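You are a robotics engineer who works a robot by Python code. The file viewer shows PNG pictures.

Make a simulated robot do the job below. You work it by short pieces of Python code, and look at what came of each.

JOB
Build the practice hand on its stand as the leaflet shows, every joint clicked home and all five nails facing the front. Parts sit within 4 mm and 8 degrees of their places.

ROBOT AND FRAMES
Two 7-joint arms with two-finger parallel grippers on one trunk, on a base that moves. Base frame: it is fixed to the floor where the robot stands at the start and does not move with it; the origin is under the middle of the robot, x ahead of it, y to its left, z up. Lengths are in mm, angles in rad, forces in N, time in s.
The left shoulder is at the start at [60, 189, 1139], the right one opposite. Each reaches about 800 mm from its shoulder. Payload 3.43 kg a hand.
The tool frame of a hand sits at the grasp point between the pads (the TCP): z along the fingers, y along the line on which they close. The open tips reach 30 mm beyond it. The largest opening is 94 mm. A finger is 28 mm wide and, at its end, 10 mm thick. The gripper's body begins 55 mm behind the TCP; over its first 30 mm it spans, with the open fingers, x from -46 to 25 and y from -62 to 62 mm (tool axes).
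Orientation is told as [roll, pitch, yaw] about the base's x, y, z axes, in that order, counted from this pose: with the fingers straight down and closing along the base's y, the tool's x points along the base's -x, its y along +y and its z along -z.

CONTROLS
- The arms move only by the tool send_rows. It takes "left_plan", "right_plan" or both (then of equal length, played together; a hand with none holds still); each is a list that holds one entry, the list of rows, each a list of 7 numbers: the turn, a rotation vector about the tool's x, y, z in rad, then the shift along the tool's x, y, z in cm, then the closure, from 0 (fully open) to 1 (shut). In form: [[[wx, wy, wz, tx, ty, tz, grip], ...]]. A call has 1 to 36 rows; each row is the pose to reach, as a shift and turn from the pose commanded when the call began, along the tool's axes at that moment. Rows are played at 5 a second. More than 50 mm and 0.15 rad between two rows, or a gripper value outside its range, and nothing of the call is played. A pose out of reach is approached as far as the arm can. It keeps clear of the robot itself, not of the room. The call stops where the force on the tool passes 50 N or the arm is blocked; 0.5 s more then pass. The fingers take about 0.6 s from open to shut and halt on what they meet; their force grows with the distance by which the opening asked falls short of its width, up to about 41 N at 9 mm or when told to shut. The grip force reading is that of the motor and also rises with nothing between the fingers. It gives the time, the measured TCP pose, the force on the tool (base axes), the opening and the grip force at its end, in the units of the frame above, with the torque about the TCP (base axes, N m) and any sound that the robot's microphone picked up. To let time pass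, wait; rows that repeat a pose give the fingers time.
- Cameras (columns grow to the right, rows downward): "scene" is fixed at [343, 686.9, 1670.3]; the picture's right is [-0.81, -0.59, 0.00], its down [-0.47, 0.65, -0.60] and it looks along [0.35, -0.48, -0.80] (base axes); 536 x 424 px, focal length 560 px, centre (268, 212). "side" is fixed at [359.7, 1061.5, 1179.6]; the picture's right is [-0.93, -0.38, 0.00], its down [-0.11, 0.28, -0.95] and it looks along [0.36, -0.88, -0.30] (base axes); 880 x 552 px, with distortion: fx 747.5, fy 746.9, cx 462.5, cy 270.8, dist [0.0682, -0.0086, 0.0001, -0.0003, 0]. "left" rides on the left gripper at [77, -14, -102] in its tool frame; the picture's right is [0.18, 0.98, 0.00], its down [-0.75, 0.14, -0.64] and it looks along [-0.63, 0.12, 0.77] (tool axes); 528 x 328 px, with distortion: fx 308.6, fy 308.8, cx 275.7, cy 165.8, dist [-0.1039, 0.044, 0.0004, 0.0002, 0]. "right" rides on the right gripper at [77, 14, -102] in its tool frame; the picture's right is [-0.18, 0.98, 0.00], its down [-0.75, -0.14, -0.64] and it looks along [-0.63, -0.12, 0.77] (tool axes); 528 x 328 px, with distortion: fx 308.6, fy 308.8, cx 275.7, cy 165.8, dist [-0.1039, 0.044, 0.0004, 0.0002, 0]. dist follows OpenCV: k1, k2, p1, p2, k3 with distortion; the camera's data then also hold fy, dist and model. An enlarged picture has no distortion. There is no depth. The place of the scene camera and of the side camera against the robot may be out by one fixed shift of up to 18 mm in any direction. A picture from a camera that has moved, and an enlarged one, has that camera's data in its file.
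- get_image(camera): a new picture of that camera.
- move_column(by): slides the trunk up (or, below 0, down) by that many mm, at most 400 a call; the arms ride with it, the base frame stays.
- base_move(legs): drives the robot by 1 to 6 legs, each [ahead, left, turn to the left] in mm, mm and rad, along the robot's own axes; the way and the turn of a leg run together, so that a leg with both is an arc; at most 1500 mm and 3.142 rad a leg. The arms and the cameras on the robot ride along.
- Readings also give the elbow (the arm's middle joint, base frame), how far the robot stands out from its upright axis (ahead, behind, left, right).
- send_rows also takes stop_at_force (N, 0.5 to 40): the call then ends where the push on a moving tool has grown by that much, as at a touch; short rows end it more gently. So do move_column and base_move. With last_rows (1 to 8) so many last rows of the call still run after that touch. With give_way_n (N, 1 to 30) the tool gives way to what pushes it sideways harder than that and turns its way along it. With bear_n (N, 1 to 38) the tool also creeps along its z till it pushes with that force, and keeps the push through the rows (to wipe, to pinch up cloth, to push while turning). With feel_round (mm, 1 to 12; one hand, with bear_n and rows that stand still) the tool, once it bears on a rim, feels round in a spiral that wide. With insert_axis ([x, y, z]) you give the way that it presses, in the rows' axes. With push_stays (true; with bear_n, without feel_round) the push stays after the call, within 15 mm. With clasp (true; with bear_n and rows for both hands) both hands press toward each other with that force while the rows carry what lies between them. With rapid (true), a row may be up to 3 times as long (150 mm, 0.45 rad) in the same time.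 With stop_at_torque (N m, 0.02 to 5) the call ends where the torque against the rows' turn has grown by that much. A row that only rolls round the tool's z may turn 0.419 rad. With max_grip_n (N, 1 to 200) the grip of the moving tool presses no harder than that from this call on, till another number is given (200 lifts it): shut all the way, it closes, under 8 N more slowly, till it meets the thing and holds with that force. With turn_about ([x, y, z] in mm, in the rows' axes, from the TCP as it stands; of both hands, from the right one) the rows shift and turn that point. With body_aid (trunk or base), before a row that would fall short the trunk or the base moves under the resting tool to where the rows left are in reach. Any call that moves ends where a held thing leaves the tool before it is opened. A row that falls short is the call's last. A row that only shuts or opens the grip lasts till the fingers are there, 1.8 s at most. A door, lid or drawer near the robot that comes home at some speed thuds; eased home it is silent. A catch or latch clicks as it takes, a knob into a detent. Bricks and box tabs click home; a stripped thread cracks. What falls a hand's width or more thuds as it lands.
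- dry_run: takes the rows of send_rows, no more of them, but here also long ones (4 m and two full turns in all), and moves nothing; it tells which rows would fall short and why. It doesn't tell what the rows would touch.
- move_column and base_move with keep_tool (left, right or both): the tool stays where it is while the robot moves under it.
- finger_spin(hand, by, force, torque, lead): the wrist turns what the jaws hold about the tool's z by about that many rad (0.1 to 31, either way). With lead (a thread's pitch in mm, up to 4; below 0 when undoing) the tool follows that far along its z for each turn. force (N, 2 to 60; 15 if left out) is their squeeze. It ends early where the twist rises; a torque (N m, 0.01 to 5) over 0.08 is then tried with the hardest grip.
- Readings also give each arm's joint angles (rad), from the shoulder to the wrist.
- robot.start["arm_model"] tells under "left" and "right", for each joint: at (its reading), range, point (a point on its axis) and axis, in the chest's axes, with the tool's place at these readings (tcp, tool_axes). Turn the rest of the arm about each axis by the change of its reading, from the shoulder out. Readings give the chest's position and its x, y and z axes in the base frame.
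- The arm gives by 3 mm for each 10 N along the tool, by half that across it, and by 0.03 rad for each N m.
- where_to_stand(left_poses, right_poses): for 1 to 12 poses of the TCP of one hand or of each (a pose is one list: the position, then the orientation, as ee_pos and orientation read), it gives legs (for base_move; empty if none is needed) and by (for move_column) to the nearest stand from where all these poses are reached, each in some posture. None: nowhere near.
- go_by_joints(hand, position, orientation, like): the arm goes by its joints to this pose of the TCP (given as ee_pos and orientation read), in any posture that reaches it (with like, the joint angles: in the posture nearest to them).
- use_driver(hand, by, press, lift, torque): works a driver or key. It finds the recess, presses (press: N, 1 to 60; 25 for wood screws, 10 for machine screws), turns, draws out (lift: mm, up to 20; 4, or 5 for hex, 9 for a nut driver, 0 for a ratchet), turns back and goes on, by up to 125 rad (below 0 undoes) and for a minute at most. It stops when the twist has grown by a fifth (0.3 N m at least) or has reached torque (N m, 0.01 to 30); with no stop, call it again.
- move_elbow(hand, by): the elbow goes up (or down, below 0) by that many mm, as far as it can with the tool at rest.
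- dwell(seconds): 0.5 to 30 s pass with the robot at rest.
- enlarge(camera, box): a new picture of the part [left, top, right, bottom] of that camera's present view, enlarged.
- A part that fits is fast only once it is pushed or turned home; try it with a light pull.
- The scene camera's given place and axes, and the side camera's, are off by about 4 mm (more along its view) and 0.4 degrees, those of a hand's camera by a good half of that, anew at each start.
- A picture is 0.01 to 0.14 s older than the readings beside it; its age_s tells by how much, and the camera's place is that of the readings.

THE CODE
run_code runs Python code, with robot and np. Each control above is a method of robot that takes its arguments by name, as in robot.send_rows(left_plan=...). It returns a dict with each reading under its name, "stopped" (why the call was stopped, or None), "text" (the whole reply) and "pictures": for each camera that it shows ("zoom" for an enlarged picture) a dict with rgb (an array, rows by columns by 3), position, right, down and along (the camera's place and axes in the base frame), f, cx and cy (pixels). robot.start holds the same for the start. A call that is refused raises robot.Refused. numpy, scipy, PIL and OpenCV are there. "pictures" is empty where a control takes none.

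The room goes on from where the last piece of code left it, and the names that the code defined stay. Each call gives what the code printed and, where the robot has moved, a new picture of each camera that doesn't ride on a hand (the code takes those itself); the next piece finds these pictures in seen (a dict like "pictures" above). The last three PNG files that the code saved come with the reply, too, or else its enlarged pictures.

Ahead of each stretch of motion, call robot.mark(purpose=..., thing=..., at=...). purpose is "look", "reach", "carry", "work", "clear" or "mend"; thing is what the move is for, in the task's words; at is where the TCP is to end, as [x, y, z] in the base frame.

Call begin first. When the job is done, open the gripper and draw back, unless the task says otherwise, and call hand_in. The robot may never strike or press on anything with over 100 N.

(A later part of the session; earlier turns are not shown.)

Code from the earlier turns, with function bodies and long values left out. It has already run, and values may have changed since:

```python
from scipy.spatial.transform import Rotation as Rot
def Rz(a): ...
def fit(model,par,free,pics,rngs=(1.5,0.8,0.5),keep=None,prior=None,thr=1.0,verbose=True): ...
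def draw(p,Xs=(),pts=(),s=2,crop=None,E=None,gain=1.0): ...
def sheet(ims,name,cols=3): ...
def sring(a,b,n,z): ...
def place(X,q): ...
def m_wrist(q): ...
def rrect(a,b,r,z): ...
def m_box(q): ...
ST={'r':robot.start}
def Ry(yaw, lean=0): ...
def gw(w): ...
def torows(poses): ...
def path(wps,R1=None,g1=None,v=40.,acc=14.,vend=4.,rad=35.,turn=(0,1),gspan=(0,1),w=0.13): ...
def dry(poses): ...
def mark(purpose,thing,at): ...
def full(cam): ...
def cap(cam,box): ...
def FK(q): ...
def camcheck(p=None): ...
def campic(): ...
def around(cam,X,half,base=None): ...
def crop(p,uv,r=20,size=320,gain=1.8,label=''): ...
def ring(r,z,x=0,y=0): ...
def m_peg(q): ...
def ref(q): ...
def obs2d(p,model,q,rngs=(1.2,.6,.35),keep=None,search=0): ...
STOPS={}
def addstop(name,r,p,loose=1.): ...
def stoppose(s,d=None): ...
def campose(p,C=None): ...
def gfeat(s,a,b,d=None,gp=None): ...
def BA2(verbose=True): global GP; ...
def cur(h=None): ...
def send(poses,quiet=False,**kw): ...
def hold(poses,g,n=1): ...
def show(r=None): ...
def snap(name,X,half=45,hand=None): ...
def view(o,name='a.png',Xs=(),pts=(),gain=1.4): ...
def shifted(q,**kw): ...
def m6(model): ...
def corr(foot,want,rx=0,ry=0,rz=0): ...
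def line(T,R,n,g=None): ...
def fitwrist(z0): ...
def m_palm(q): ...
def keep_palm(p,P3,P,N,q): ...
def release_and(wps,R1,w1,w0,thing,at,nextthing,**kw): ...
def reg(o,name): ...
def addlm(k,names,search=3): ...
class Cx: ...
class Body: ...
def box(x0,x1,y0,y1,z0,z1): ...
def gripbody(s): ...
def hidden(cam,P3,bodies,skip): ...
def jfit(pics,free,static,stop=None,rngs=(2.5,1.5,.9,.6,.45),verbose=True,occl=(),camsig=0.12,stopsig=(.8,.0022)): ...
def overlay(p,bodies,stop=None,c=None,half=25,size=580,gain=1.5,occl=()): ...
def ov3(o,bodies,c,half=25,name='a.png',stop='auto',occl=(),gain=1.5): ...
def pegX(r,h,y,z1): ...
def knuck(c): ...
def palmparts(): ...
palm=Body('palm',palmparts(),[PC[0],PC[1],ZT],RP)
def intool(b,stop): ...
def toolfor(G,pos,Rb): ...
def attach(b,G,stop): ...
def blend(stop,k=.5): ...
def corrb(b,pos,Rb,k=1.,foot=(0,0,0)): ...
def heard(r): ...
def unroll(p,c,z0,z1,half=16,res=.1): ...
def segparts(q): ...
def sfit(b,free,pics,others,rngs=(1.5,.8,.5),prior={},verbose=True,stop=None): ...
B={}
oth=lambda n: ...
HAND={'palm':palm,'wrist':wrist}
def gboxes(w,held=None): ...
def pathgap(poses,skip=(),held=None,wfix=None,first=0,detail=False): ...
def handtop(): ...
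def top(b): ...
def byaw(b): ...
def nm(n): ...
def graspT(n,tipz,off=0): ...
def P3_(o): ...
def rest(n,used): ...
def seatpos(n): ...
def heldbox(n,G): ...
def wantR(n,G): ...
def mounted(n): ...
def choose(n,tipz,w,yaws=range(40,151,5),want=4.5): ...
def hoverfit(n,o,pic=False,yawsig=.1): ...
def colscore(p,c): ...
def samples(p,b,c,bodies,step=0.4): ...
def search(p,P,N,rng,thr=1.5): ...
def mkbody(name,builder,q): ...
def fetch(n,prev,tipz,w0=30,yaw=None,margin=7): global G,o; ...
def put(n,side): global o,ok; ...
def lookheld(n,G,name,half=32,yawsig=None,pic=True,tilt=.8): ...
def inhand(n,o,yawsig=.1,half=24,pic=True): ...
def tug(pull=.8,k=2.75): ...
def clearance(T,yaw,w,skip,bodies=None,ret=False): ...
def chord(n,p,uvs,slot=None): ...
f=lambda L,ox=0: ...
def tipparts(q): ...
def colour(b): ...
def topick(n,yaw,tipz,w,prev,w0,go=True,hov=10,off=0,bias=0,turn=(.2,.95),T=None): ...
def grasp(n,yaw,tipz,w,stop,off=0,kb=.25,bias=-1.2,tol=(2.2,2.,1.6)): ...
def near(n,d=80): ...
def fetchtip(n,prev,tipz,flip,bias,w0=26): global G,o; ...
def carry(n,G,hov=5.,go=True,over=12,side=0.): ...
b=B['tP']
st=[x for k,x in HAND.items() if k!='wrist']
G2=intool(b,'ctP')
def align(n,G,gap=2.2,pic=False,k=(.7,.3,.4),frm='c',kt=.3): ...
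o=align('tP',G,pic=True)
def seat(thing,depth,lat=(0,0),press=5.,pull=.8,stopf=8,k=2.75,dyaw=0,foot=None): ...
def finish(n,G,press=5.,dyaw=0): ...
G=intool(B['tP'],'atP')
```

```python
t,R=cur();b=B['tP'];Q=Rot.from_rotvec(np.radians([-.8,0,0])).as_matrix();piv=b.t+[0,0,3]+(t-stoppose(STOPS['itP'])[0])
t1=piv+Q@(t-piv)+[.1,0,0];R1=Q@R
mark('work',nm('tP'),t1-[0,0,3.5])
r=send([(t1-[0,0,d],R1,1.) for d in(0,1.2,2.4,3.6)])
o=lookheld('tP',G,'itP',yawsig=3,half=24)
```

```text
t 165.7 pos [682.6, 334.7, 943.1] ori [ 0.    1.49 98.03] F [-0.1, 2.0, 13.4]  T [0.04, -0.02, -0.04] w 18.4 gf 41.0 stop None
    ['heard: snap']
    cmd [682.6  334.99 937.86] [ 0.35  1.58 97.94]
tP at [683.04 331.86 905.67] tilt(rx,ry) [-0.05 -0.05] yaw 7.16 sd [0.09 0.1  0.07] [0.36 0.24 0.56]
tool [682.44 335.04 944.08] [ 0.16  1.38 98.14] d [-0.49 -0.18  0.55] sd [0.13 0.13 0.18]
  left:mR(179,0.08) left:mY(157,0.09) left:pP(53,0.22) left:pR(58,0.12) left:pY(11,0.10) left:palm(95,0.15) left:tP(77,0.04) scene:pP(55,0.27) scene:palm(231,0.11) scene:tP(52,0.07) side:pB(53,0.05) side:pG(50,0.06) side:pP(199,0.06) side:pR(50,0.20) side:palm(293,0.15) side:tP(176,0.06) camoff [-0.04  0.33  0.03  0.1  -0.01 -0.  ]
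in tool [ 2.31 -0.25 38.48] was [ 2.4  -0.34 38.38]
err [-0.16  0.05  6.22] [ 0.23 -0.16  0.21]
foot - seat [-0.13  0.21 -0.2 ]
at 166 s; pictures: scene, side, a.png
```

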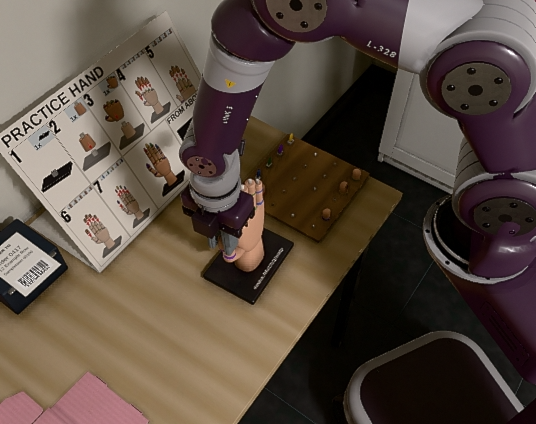

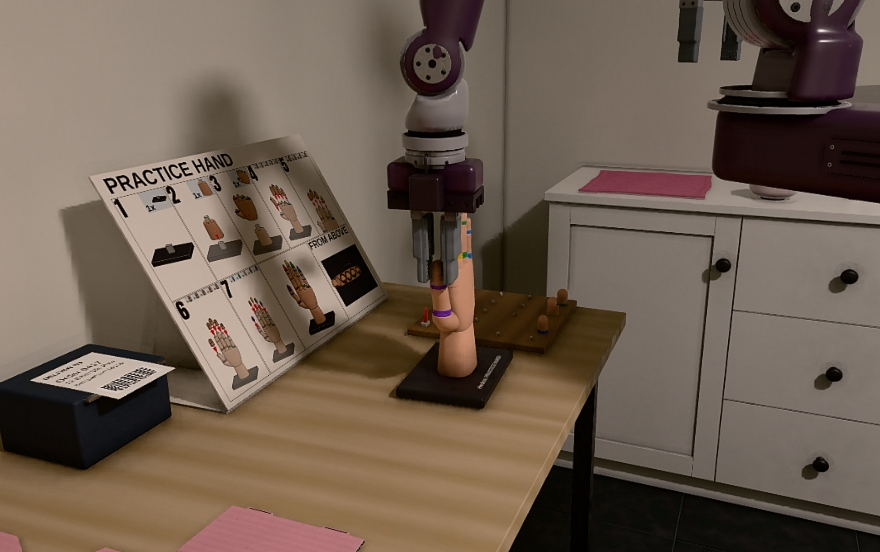

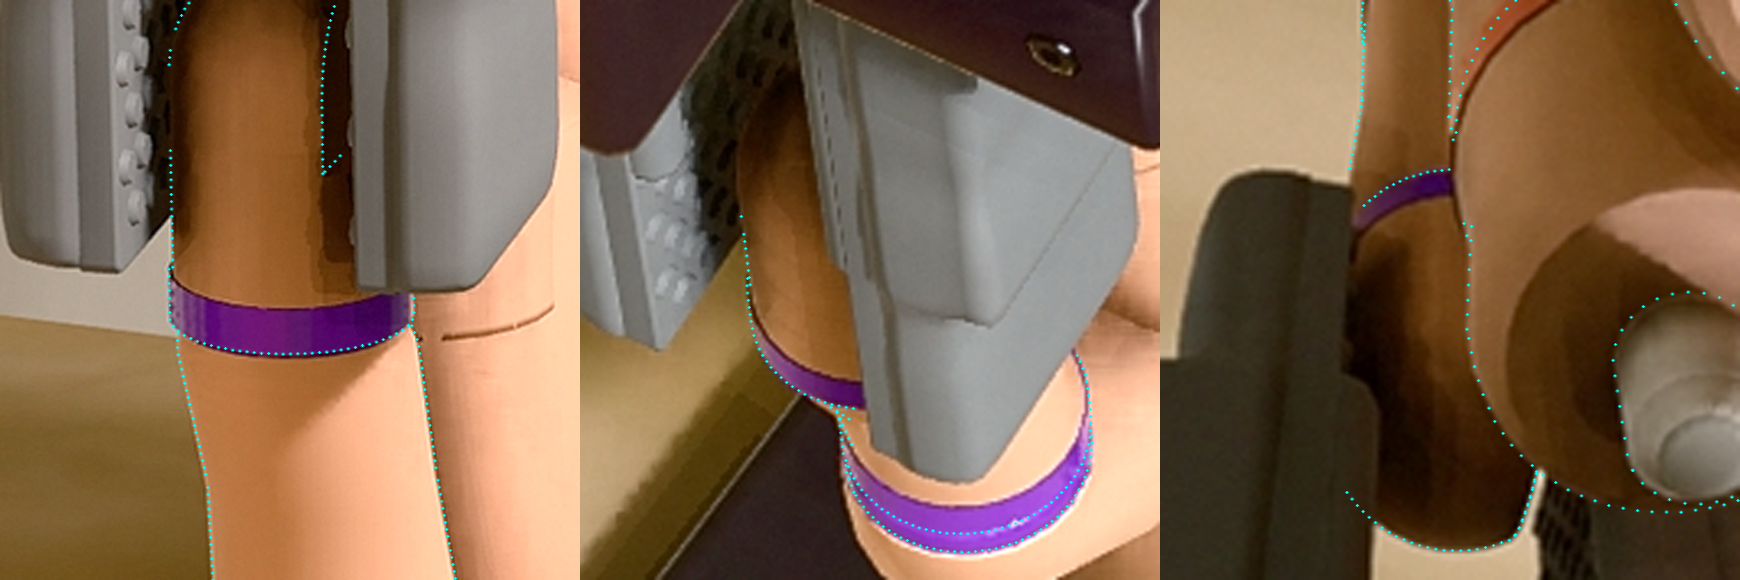

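```python
ok=tug()
if ok:
    o=lookheld('tP',G,'itP',yawsig=3,pic=False)
    mounted('tP');fetchtip('tB','tP',7.5,True,1.5,w0=30)
```

```text
t 166.4 pos [682.8, 334.7, 943.2] ori [ 0.34  1.66 98.09] F [0.4, -1.2, 0.3]  T [-0.01, -0.01, -0.02] w 18.4 gf 40.7 stop None
    cmd [682.6  334.99 944.03] [ 0.35  1.58 97.94]
t 167.0 pos [682.7, 334.6, 943.4] ori [ 0.34  1.78 98.09] F [1.5, -3.0, -5.3]  T [-0.01, -0.08, 0.01] w 18.4 gf 41.2 stop None
    cmd [682.6  334.99 945.12] [ 0.35  1.58 97.94]
pull -5.3 holds
tP at [682.96 331.84 905.76] tilt(rx,ry) [-0.46  0.39] yaw 7.25 sd [0.09 0.11 0.07] [0.36 0.24 0.57]
tool [682.57 335.37 944.09] [ 0.51  1.71 98.16] d [-0.52  0.24  0.37] sd [0.14 0.13 0.19]
  left:mR(181,0.08) left:mY(155,0.09) left:pP(51,0.20) left:pR(48,0.16) left:pY(12,0.15) left:palm(97,0.14) left:tP(87,0.04) scene:pP(61,0.25) scene:palm(245,0.10) scene:tP(52,0.06) side:pB(72,0.06) side:pG(69,0.07) side:pP(200,0.04) side:pR(65,0.16) side:palm(273,0.15) side:tP(173,0.06) camoff [-0.01  0.26  0.05  0.06 -0.   -0.  ]
in tool [ 2.4  -0.22 38.42] was [ 2.4  -0.34 38.38]
err [-0.03  0.37 -1.03] [-0.15  0.14  0.22]
foot - seat [-0.21  0.19 -0.1 ]
gaps 4.9tP 4.9tP 16.1tP 19.5mR 29.3mY 19.9mY 19.5mY 28.3mG 43.5mG 50.6mB 63.4mB 70.4mB 72.6mB 51.1tB 31.2tB 18.6tB 13.3tB
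17 rows, gap 4.9
t 168.5 pos [682.9, 335.2, 943.2] ori [ 0.34  1.78 98.09] F [-1.0, -0.2, -0.6] [0.2, -0.44, -0.08] T [-0.01, -0.01, -0.01] w 30.4 gf 0.0 stop None
    cmd [682.59 335.18 945.36] [ 0.35  1.58 97.94]
t 172.3 pos [628.7, 98.6, 837.7] ori [-0.11  0.06 55.58] F [-0.1, 1.1, 0.8]  T [-0.05, 0.01, 0.01] w 22.2 gf 0.0 stop None
    cmd [627.29  98.24 836.32] [ 0.    0.   55.48]
tB at [626.48  96.84 771.34] tilt(rx,ry) [-0.   -0.01] yaw 146.56 sd [0.04 0.07 0.04] [0.05 0.05 0.62]
tool [629.77  97.91 837.5 ] [-0.1   0.06 55.49] d [-0.07 -0.38  0.19] sd [0.15 0.17 0.24]
  left:pegs(227,0.14) left:tB(227,0.07) scene:pegs(172,0.07) scene:tB(88,0.05) side:pegs(385,0.06) side:tB(216,0.03) side:tY(37,0.09) camoff [-0.09 -0.   -0.12  0.06 -0.    0.01]
moved [ 0.04 -0.17 -0.01]
err [ 2.48 -0.34  1.18] [-0.1  -0.05  0.01]
clear (2.3, 'pegs')
t 173.7 pos [627.7, 96.7, 806.8] ori [ 0.    0.11 56.44] F [-0.1, 0.2, -0.1]  T [0.01, 0.0, -0.03] w 22.2 gf 0.1 stop None
    cmd [627.31  98.09 808.84] [ 0.    0.   56.56]
at grasp, tool off by [-0.17 -0.95  0.11]
t 174.3 pos [628.0, 97.2, 809.0] ori [ 0.06  0.23 56.44] F [-0.3, -0.1, 3.0] [-0.3, 0.11, 1.1] T [0.01, 0.04, -0.01] w 13.7 gf 41.0 stop None
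    cmd [627.31  98.09 808.84] [ 0.    0.   56.56]
tB at [627.22  97.01 771.17] tilt(rx,ry) [0.52 0.89] yaw 151.23 sd [0.15 0.44 0.18] [0.58 0.35 1.13]
tool [627.8   97.36 808.37] [ 0.12  0.16 56.43] d [-0.36 -0.25 -0.11] sd [0.23 0.52 0.59]
  left:tB(125,0.07) scene:pegs(169,0.13) side:pegs(365,0.06) side:tB(98,0.04) side:tY(2,0.04) camoff [-0.15 -0.02 -0.12  0.05 -0.    0.01]
in tool [ 0.51  0.21 37.2 ] tilt [ 0.09 -0.91]
err [ 0.49 -0.73 -0.47] [-0.06  0.19 -0.13]
tip yaw in tool -4.796895534931661
at 174 s; pictures: scene, side, b.png, a.png
```

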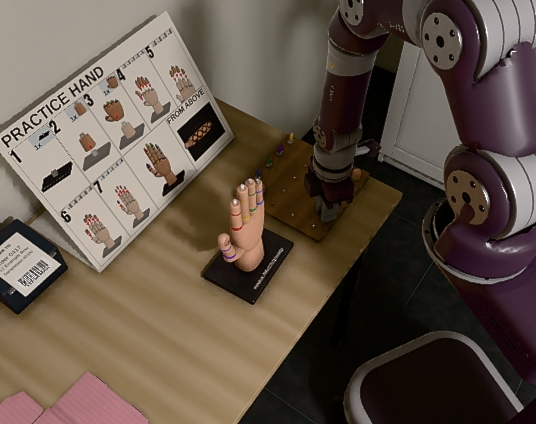

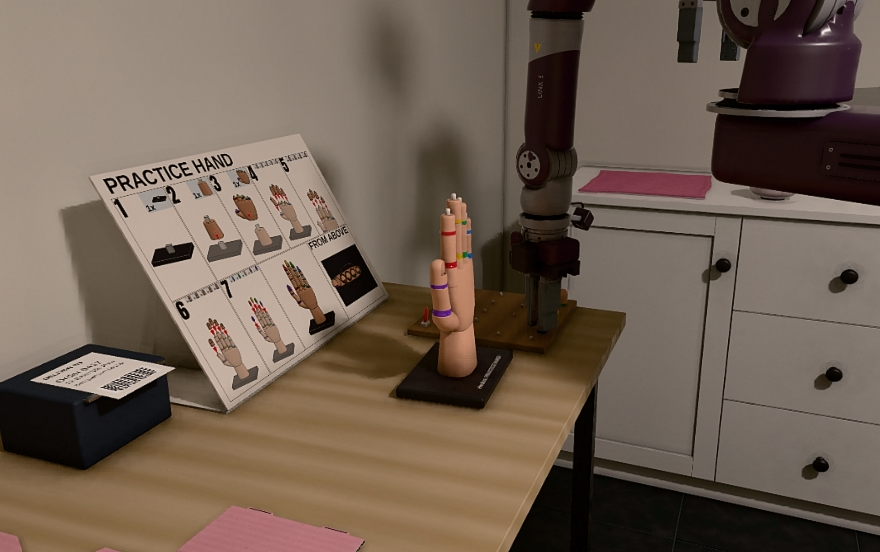

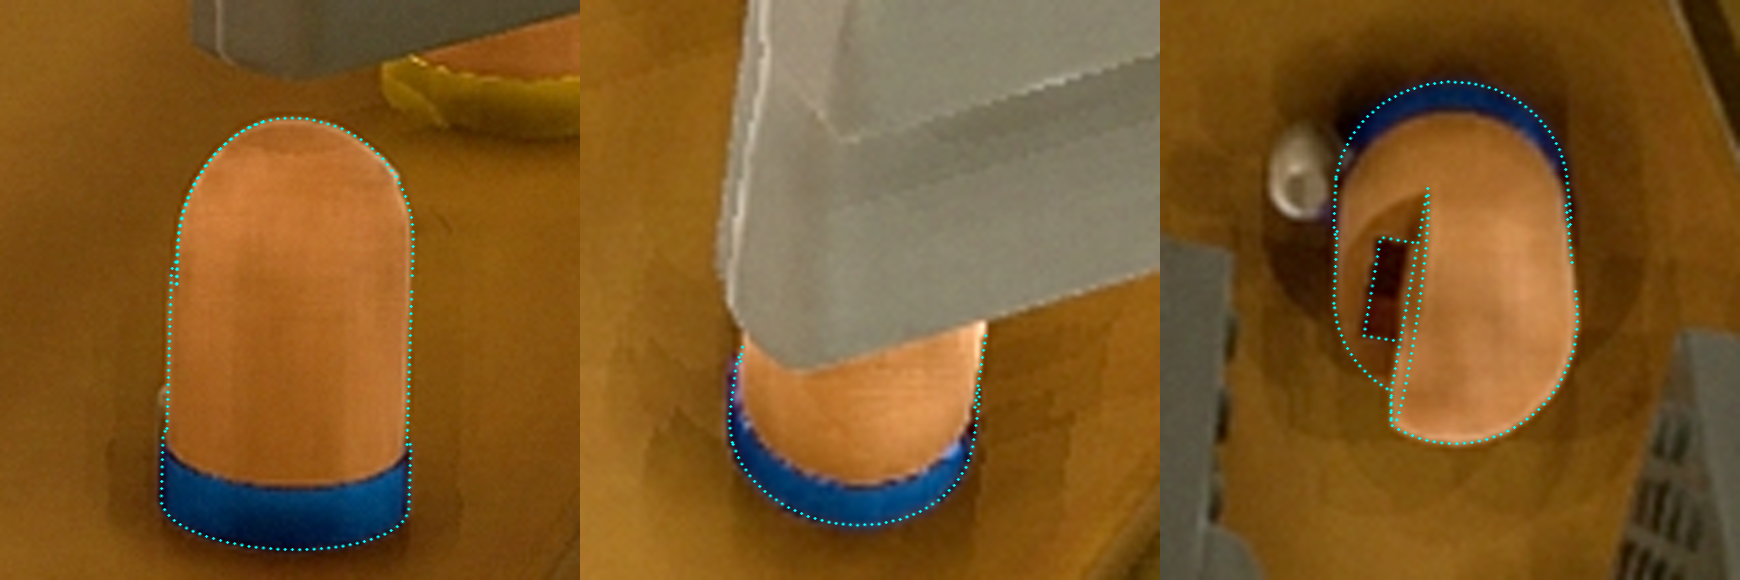

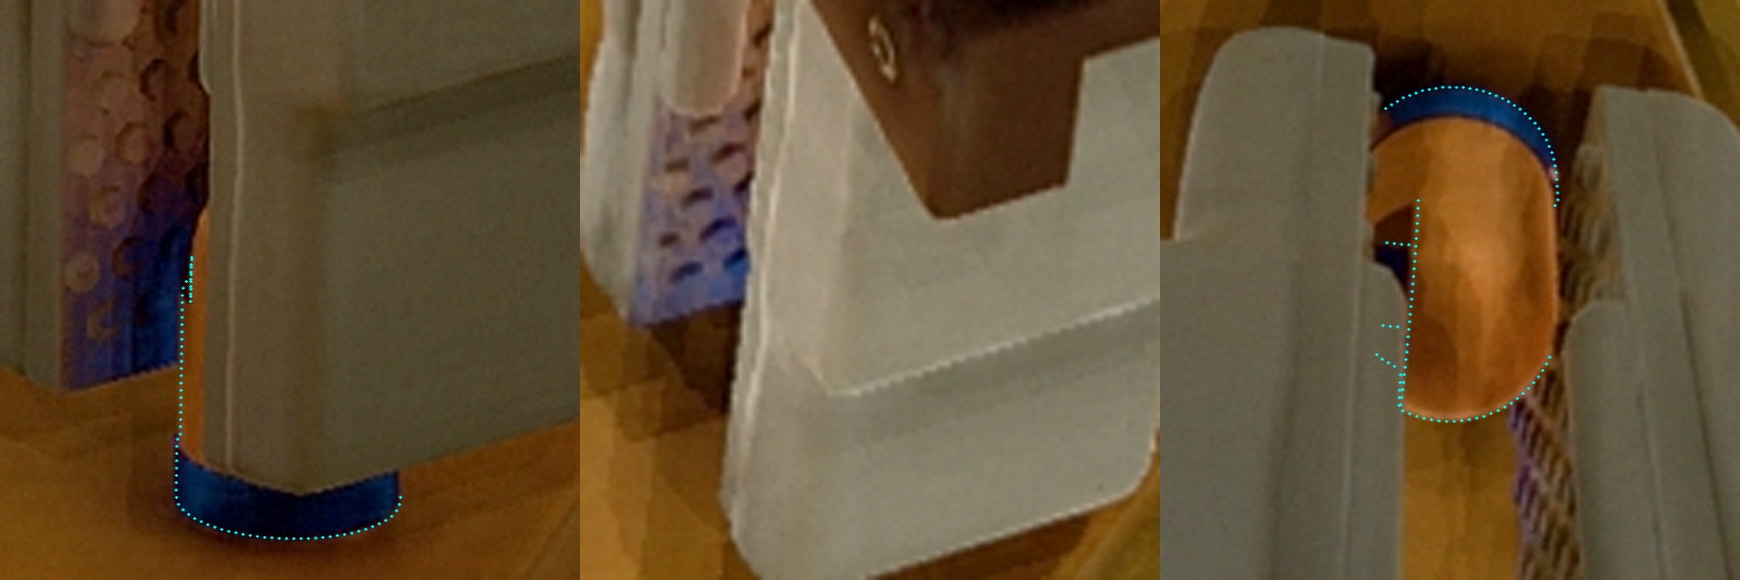

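```python
def lookheld(n,G,name,half=32,yawsig=None,pic=True,tilt=.8):
    b=B[n];c=cur()[0]+cur()[1]@G[0]
    if yawsig is None: yawsig=.3
    o=snap(name,c+[0,0,5],42,hand=(c+[0,0,8],50));attach(b,G,name)
    st=[x for k,x in HAND.items() if k!='wrist']
    jfit([o['left']],[],st,name,occl=[b],rngs=(2.5,1.5,.8),verbose=False,stopsig=(.9,.0016));attach(b,G,name)
    if n[0]=='t': jfit(P3_(o),[(b,[1.2,1.2,.8,1.5,1.5,4])],st,name,rngs=(2.,1.4,1.,.7,.5,.35))
    else: jfit(P3_(o),[(b,[.8,.8,.8,tilt,tilt,yawsig])],st,name,rngs=(1.4,.9,.6,.4))
    G2=intool(b,name);print('in tool',G2[0],'was',G[0],'yaw in tool',np.degrees([np.arctan2(g[1][1,1],g[1][0,1]) for g in(G2,G)]));blend(name,0)
    f,pt=seatpos(n);print('foot - seat',b.t-f)
    if pic: ov3(o,[b]+st,c+[0,0,8],24 if n[0]=='t' else half,gain=1.9)
    return o
o=carry('tB',G,side=-3.5)
```

```text
gaps 45.4tY 46.6tY 49.8tY 59.4tY 69.3tY 77.6mB 71.7mB 61.8mB 53.9mB 49.7mB 48.9mB 49.9mB 52.0mB 52.5mG 51.8mG 51.8mG 51.4mB 49.2mB 44.9mB 41.3mB 38.5mB 31.5mB 16.1mG 6.1mG 4.2mG
25 rows 4.2
t 179.8 pos [690.9, 227.2, 1011.0] ori [ -0.86   0.06 -89.67] F [-0.3, 0.8, -0.2]  T [-0.01, -0.02, -0.01] w 13.8 gf 41.5 stop None
    cmd [ 693.09  226.15 1010.4 ] [ -0.91   0.09 -89.6 ]
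tB at [691.51 227.3  973.49] tilt(rx,ry) [-0.32  0.02] yaw 4.72 sd [0.11 0.11 0.09] [0.61 0.37 0.85]
tool [ 691.78  227.21 1011.89] [ -0.8    0.05 -89.62] d [ 0.74  0.1  -0.04] sd [0.14 0.17 0.38]
  left:mB(75,0.13) left:mG(155,0.14) left:mY(125,0.06) left:pB(9,0.14) left:pG(26,0.23) left:palm(50,0.23) left:tB(111,0.11) scene:mB(104,0.07) scene:mG(179,0.07) scene:mR(144,0.11) scene:mY(224,0.07) scene:pB(68,0.10) scene:pG(54,0.04) scene:pY(41,0.03) scene:palm(56,0.12) scene:tB(60,0.14) side:mB(89,0.03) side:mG(115,0.06) side:mR(232,0.04) side:mY(187,0.08) side:pB(48,0.04) side:pG(76,0.02) side:pR(87,0.04) side:pY(78,0.08) side:tB(96,0.06) camoff [-0.01 -0.2   0.09 -0.21 -0.02 -0.  ]
in tool [ 0.06  0.27 38.4 ] was [ 0.51  0.21 37.2 ] yaw in tool [-4.33 -4.8 ]
err [-1.31  1.06  1.49] [-0.04 -0.1  -0.01]
foot - seat [-0.88 -2.9  12.68]
at 180 s; pictures: scene, side, a.png
```

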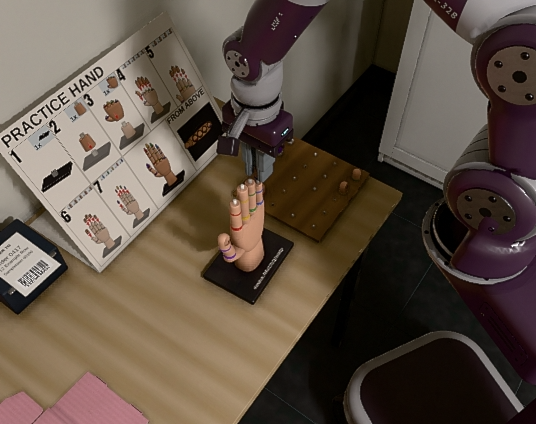

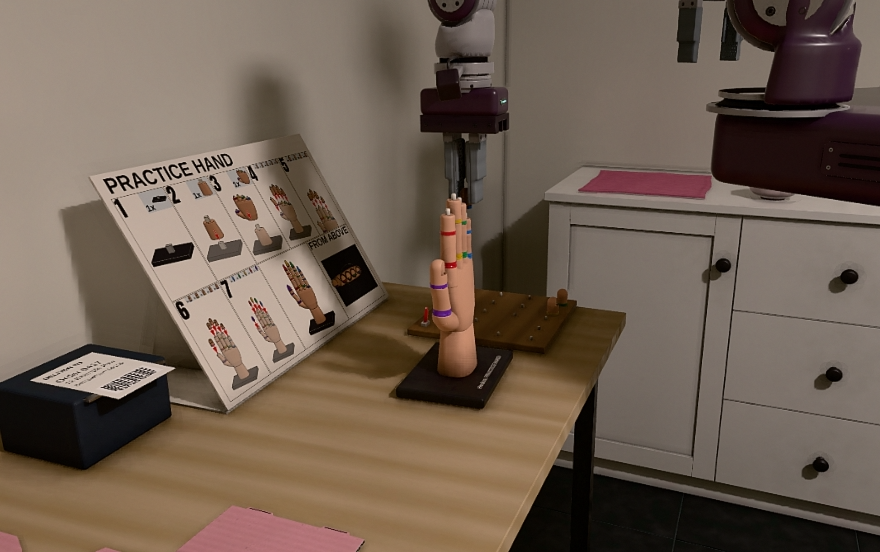

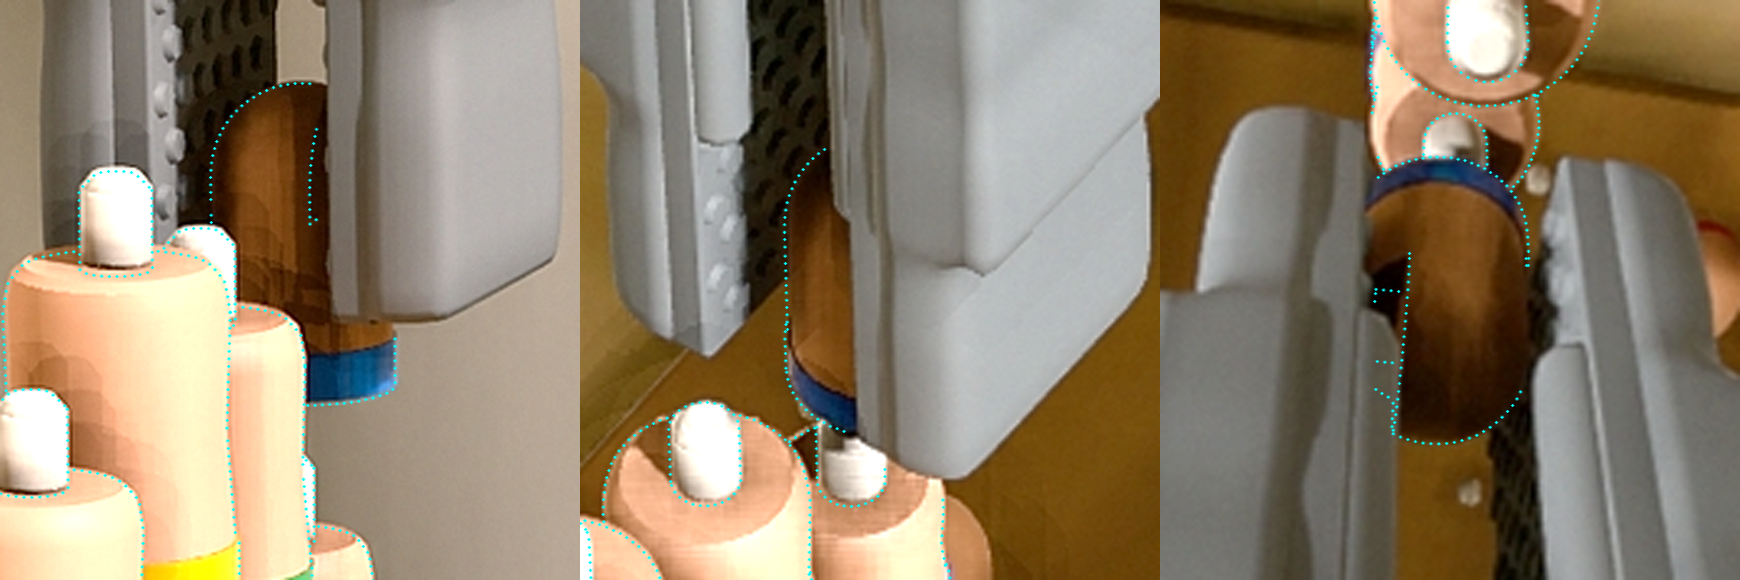

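```python
def refit(names,o,stop,held=(),sig=(.3,.3,.5,.4,.4,.1),cams=('side','scene','left')):
    fr=[(HAND[k],list(sig)) for k in names];t0={k:HAND[k].t.copy() for k in names}
    jfit([o[c] for c in cams],fr,[x for k,x in HAND.items() if k not in names and k!='wrist'],stop,occl=list(held),rngs=(.9,.6,.45,.35),verbose=False,camsig=.08)
    for k in names: print(HAND[k].info(),'moved',HAND[k].t-t0[k])
refit(['mR','mY','mG','mB'],o,'ctB',[B['tB']])
G=intool(B['tB'],'ctB')
def finishtip(n):
    global o,G,ok
    o=align(n,G);G=intool(B[n],'a'+n);dy=byaw(palm)-byaw(B[n])
    ok=finish(n,G,dyaw=.6*dy if abs(dy)>1.2 else 0,press=6)
finishtip('tB')
```

```text
mR at [686.34 295.96 957.92] tilt(rx,ry) [0.04 0.  ] yaw 0.60 moved [-0.08  0.07  0.16]
mY at [688.47 273.88 967.05] tilt(rx,ry) [-0.13 -0.17] yaw -0.27 moved [ 0.07 -0.14  0.43]
mG at [690.33 252.08 960.01] tilt(rx,ry) [-0.01  0.01] yaw 75.58 moved [-0.07  0.01  0.29]
mB at [692.4  230.08 943.08] tilt(rx,ry) [0.05 0.11] yaw 0.45 moved [ 0.01 -0.13  0.22]
t 180.7 pos [691.6, 229.3, 1008.4] ori [ -0.69   0.46 -89.15] F [0.1, 0.0, 0.8]  T [-0.01, -0.02, 0.02] w 13.8 gf 40.8 stop None
    cmd [ 693.13  229.1  1008.05] [ -0.9    0.19 -89.13]
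tB at [691.56 230.35 971.3 ] tilt(rx,ry) [-0.22 -0.23] yaw 5.58 sd [0.12 0.14 0.1 ] [0.7  0.4  0.87]
tool [ 691.7   229.8  1008.94] [ -0.55   0.35 -89.1 ] d [-0.22  0.49  0.78] sd [0.14 0.18 0.39]
  left:mB(22,0.23) left:mG(163,0.12) left:mY(154,0.06) left:pB(14,0.15) left:pG(28,0.13) left:palm(59,0.13) left:tB(115,0.16) scene:mB(66,0.05) scene:mG(179,0.06) scene:mR(151,0.14) scene:mY(225,0.07) scene:pB(62,0.13) scene:pG(76,0.06) scene:pY(49,0.04) scene:palm(72,0.06) scene:tB(56,0.16) side:mB(89,0.05) side:mG(114,0.04) side:mR(233,0.04) side:mY(189,0.03) side:pB(57,0.03) side:pG(85,0.04) side:pR(104,0.02) side:pY(88,0.06) side:tB(82,0.09) camoff [-0.02 -0.03  0.07 -0.06  0.   -0.  ]
in tool [ 0.33  0.23 37.63] was [ 0.32  0.24 38.19] yaw in tool [-4.68 -4.34]
err [-1.43  0.7   0.88] [ 0.17 -0.35  0.03]
foot - seat [-0.87  0.29 10.27]
t 182.4 pos [691.7, 230.6, 1001.4] ori [ -0.57   0.46 -89.15] F [0.5, -1.1, 0.4]  T [-0.01, -0.03, 0.03] w 13.8 gf 41.0 stop stopped in row 4 (left hand): the force on the tool changed by as much as was asked; the commanded pose now lies on the row's line, as far along as the tool got
    ["stopped in row 4 (left hand): the force on the tool changed by as much as was asked; the commanded pose now lies on the row's line, as far along as the tool got"]
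    cmd [ 691.7  230.6 1001.4] [ -0.9    0.19 -89.13]
STOPPED on the way in
tB at [692.56 230.26 964.15] tilt(rx,ry) [-0.38 -0.43] yaw 8.62 sd [0.15 0.27 0.1 ] [0.91 0.41 0.92]
tool [ 692.5   229.69 1002.18] [ -0.5    0.36 -89.16] d [ 0.34 -0.67  0.49] sd [0.14 0.17 0.37]
  left:mB(5,0.04) left:mG(170,0.12) left:mY(159,0.06) left:pB(4,0.12) left:pG(19,0.13) left:pY(2,0.06) left:palm(60,0.10) left:tB(129,0.10) scene:mB(45,0.04) scene:mG(182,0.07) scene:mR(174,0.13) scene:mY(227,0.07) scene:pB(60,0.13) scene:pG(76,0.06) scene:pR(17,0.06) scene:pY(60,0.05) scene:palm(109,0.07) scene:tB(34,0.25) side:mB(71,0.04) side:mG(119,0.03) side:mR(236,0.04) side:mY(189,0.04) side:pB(80,0.06) side:pG(101,0.04) side:pR(132,0.03) side:pY(98,0.07) side:palm(15,0.18) side:tB(47,0.09) camoff [ 0.   -0.01  0.09  0.08 -0.   -0.02]
in tool [ 0.33  0.41 38.04] was [ 0.33  0.23 37.63] yaw in tool [-7.76 -4.68]
err [ 0.8  -0.91  0.78] [ 0.17 -0.39 -0.03]
foot - seat [0.13 0.19 3.11]
at 182 s; pictures: scene, side, a.png
```

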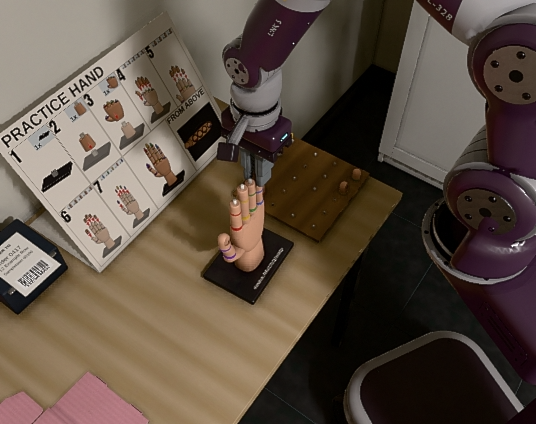

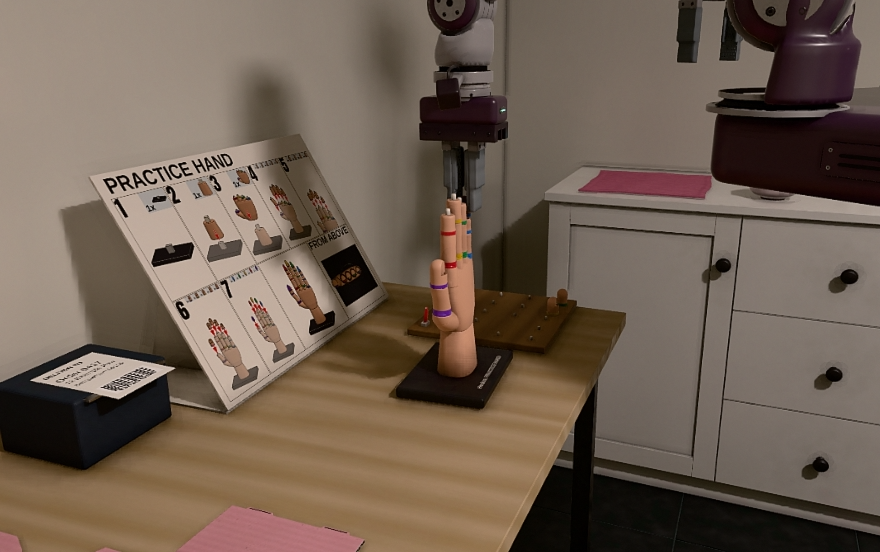

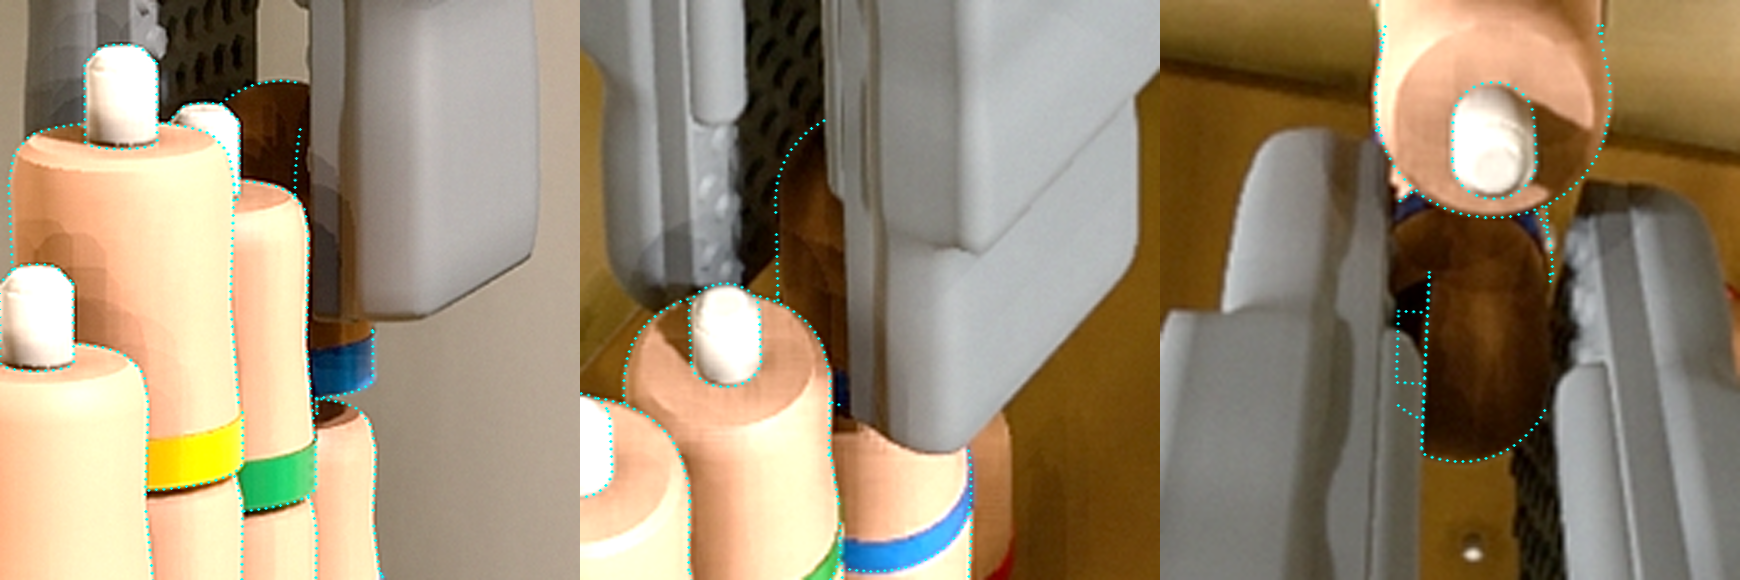

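```python
def yawcheck(n,G,o,stop):
    b=B[n];attach(b,G,stop);s=STOPS[stop];d0=s['d'].copy()
    p=around('left',b.W([0,0,15]),18,o['full']);p['stop']=stop
    jfit([p],[(b,[.25,.25,.05,.2,.2,6])],[],None,occl=[gripbody(s)]+list(HAND.values()),rngs=(.8,.5,.35),camsig=.02,verbose=False)
    print('yaw by hand camera',round(byaw(b),2));return p
p=yawcheck('tB',G,o,'itB')
sheet([overlay(p,[B['tB']],'itB',B['tB'].W([0,0,15]),15,600,gain=4)],'b.png')
```

```text
yaw by hand camera 9.87
at 182 s; pictures: b.png
```

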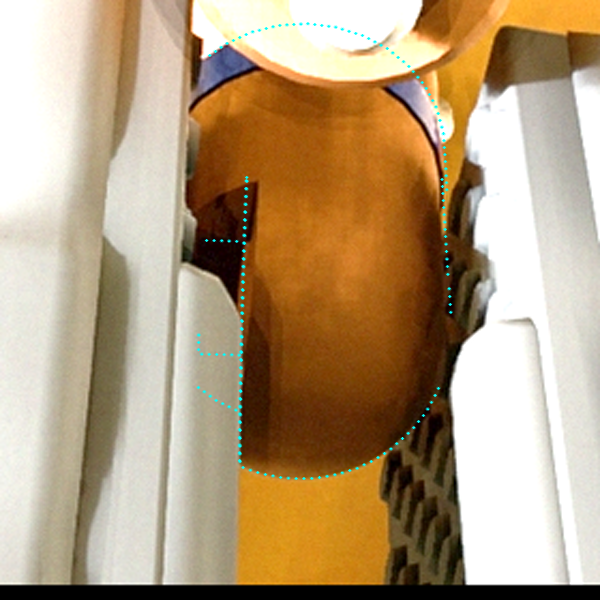

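```python
def gripbody(s):
    t,R=stoppose(s);h=s['w']/2;ps=[]
    for sg in(-1,1): ps+=[Cx(box(-14.3,14.3,sg*(h-.1),sg*(h+10.5),4,30.2),False),Cx(box(-15,15,sg*max(h-.7,.05),sg*(h+16),-45,7),False),Cx(box(-17,17,sg*(h+3),sg*(h+20),-56,-44),False)]
    ps+=[Cx(box(-26,26,-52,52,-112,-54),False),Cx(box(-47,-25,-25,25,-98,-60),False),Cx(np.r_[ring(42,-110),ring(42,-260)],False)]
    return Body('grip',ps,t,R)
p=yawcheck('tB',G,o,'itB')
def presson(n,dist,rows=4):
    t,R=cur();mark('work',nm(n),t-[0,0,3]);r=send([(t-[0,0,d],R,ST['g']) for d in np.linspace(0,dist,rows+1)[1:]]);return bool(heard(r))
if presson('tB',8): ok=tug()
o=lookheld('tB',G,'itB')
```

```text
yaw by hand camera 9.98
t 183.5 pos [692.8, 228.9, 998.7] ori [ -0.4    0.17 -89.09] F [2.1, 1.3, 11.2]  T [0.07, -0.06, -0.02] w 13.8 gf 41.1 stop None
    ['heard: snap']
    cmd [691.7 230.6 993.4] [ -0.9    0.19 -89.13]
t 184.1 pos [692.8, 229.7, 998.4] ori [ -0.86   0.06 -89.21] F [0.7, 0.9, -2.0]  T [0.01, -0.03, 0.0] w 13.8 gf 41.0 stop None
    cmd [691.7  230.6  998.77] [ -0.9    0.19 -89.13]
t 184.6 pos [692.8, 229.7, 998.4] ori [ -0.92   0.06 -88.98] F [0.6, -0.4, -2.7]  T [0.03, -0.06, 0.0] w 13.8 gf 40.7 stop None
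    cmd [691.7 230.6 999.2] [ -0.9    0.19 -89.13]
pull -2.7 holds
tB at [692.51 230.14 961.02] tilt(rx,ry) [-0.84 -0.08] yaw 8.97 sd [0.17 0.33 0.1 ] [1.1  0.48 0.96]
tool [692.68 229.66 998.89] [ -0.84  -0.05 -89.11] d [-0.23  0.37 -0.05] sd [0.14 0.18 0.35]
  left:mB(2,0.44) left:mG(164,0.09) left:mY(167,0.07) left:pG(18,0.20) left:pY(6,0.19) left:palm(59,0.10) left:tB(97,0.06) scene:mB(39,0.02) scene:mG(178,0.07) scene:mR(184,0.16) scene:mY(227,0.07) scene:pB(63,0.11) scene:pG(73,0.05) scene:pR(27,0.06) scene:pY(63,0.03) scene:palm(118,0.06) scene:tB(26,0.26) side:mB(57,0.08) side:mG(118,0.04) side:mR(236,0.05) side:mY(184,0.04) side:pB(81,0.06) side:pG(101,0.03) side:pR(145,0.04) side:pY(108,0.09) side:palm(50,0.11) side:tB(35,0.04) camoff [ 0.09 -0.01  0.16  0.13  0.    0.01]
in tool [ 0.51  0.39 37.87] was [ 0.33  0.23 37.63] yaw in tool [-8.07 -4.68]
err [ 0.98 -0.94 -0.31] [-0.23 -0.06  0.02]
foot - seat [ 0.08  0.07 -0.02]
at 185 s; pictures: scene, side, a.png
```

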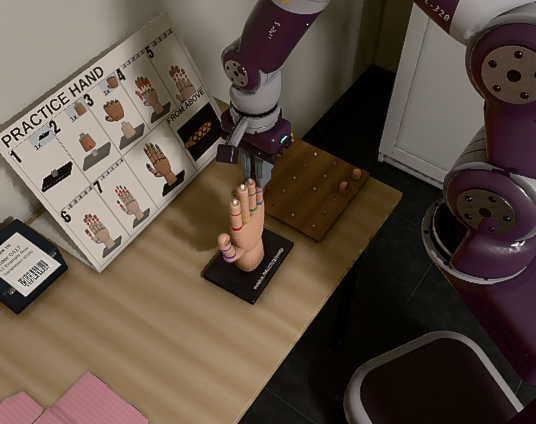

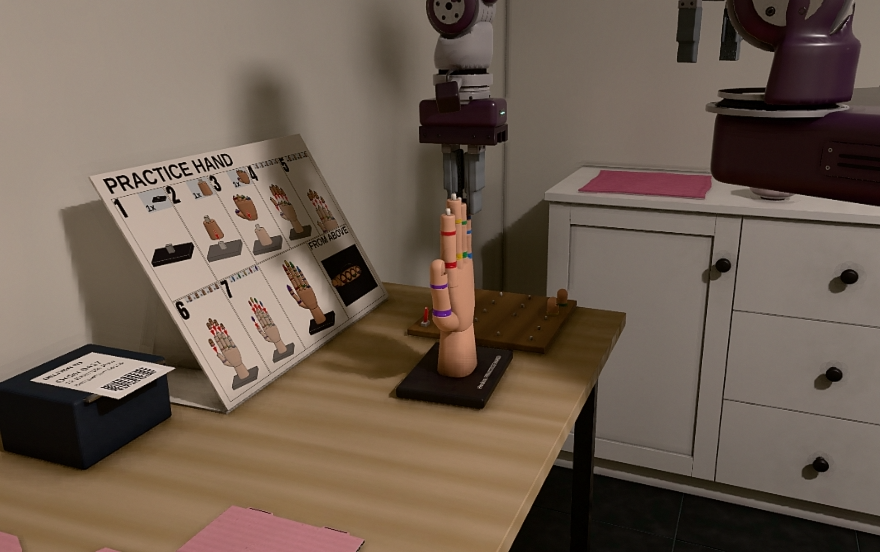

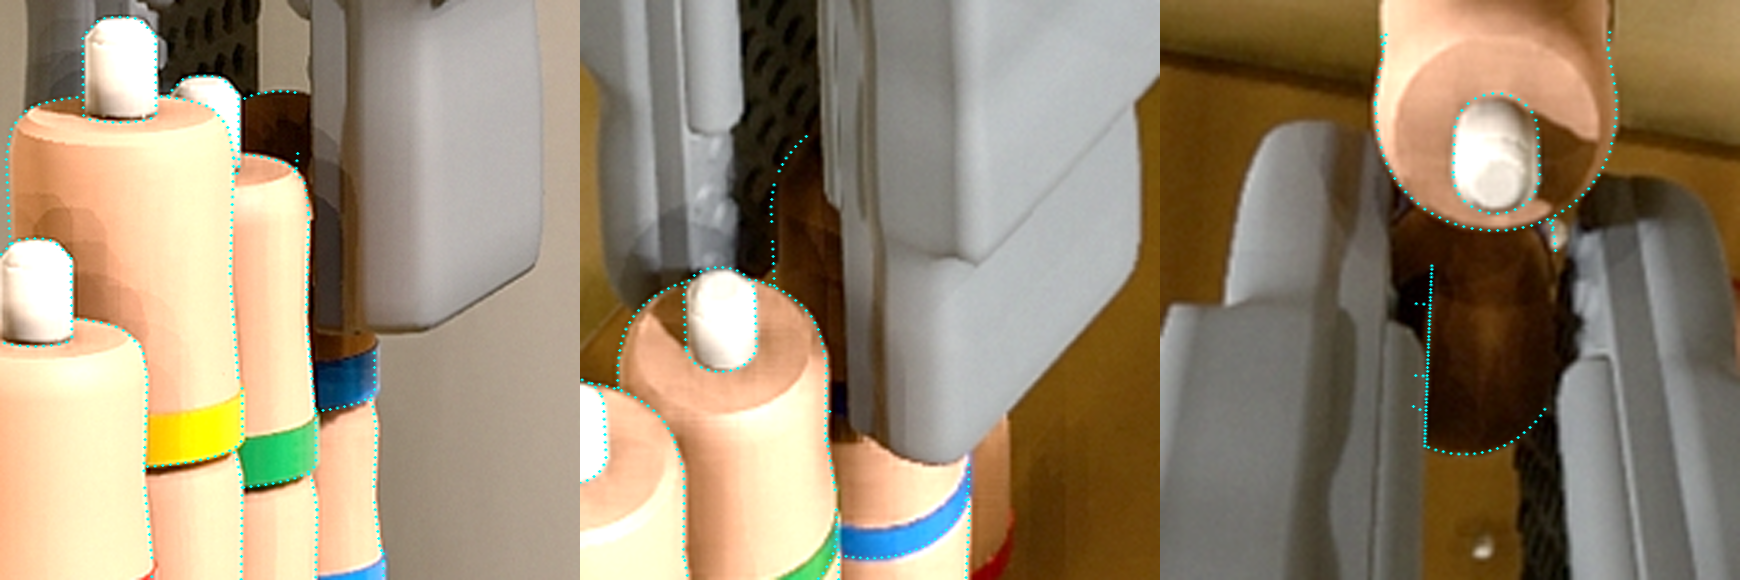

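```python
import inspect
mounted('tB'); fetchtip('tG','tB',7.5,True,1.5,w0=24)
```

```text
gaps 3.9tB 4.3tB 14.1tB 21.1tB 30.5tB 41.6tB 54.2tB 65.5tB 71.8tB 74.8tB 83.2tB 96.5tB 104.0tY 93.7tY 83.0tY 70.4tY 49.9tG 31.2tG 18.8tG 13.6tG
20 rows, gap 3.9
t 185.3 pos [690.5, 229.6, 1000.7] ori [ -0.92   0.06 -88.98] F [-0.4, 0.1, 0.0] [0.26, 0.28, -1.22] T [0.0, 0.02, -0.01] w 23.5 gf 0.1 stop None
    cmd [692.19 230.13 999.79] [ -0.9    0.19 -89.13]
t 189.7 pos [631.6, -26.7, 836.6] ori [ 0.11 -0.11 23.61] F [0.0, 0.6, 1.4]  T [-0.03, -0.03, 0.0] w 23.5 gf 0.0 stop None
    cmd [631.46 -24.02 837.29] [ 0.    0.   23.32]
tG at [630.14 -24.69 771.35] tilt(rx,ry) [-0.  0.] yaw 113.34 sd [0.04 0.07 0.04] [0.05 0.05 0.62]
tool [631.98 -26.1  835.93] [ 0.19 -0.21 23.52] d [-0.21  0.14 -0.12] sd [0.18 0.17 0.26]
  left:pegs(142,0.09) left:tG(266,0.07) left:tY(69,0.06) scene:pegs(214,0.13) scene:tG(96,0.06) scene:tY(273,0.06) side:pegs(355,0.05) side:tG(179,0.07) side:tY(259,0.05) camoff [-0.11  0.04 -0.07 -0.11 -0.01  0.01]
moved [ 0.06 -0.07  0.  ]
err [ 0.52 -2.07 -1.36] [ 0.26 -0.12  0.2 ]
clear (2.5, 'pegs')
t 190.9 pos [631.5, -25.2, 808.5] ori [ 0.11 -0.11 23.61] F [0.1, -0.3, 0.0]  T [-0.02, -0.01, -0.04] w 23.5 gf 0.0 stop None
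    cmd [631.52 -24.09 808.85] [ 0.    0.   23.34]
at grasp, tool off by [-0.24 -0.84  0.12]
t 191.5 pos [631.8, -24.9, 808.8] ori [ 0.11 -0.11 23.61] F [-0.3, 0.7, 0.4] [-0.3, 0.26, 0.16] T [-0.01, -0.03, 0.02] w 15.6 gf 41.0 stop None
    cmd [631.52 -24.09 808.85] [ 0.    0.   23.34]
tG at [630.35 -24.58 771.61] tilt(rx,ry) [0.42 0.6 ] yaw 113.71 sd [0.13 0.16 0.09] [0.4  0.52 0.8 ]
tool [632.27 -24.04 809.09] [ 0.22 -0.17 23.6 ] d [-0.14  0.4  -0.12] sd [0.17 0.22 0.26]
  left:pegs(119,0.13) left:tG(150,0.04) left:tY(126,0.06) scene:pegs(219,0.21) scene:tY(270,0.11) side:pegs(379,0.19) side:tG(39,0.02) side:tY(262,0.05) camoff [-0.16 -0.18 -0.04 -0.45 -0.01  0.  ]
in tool [ 2.08  0.12 37.47] tilt [-0.55 -0.4 ]
err [0.75 0.06 0.24] [ 0.27 -0.07  0.27]
tip yaw in tool -0.1036364513359797
at 192 s; pictures: scene, side, b.png, a.png
```

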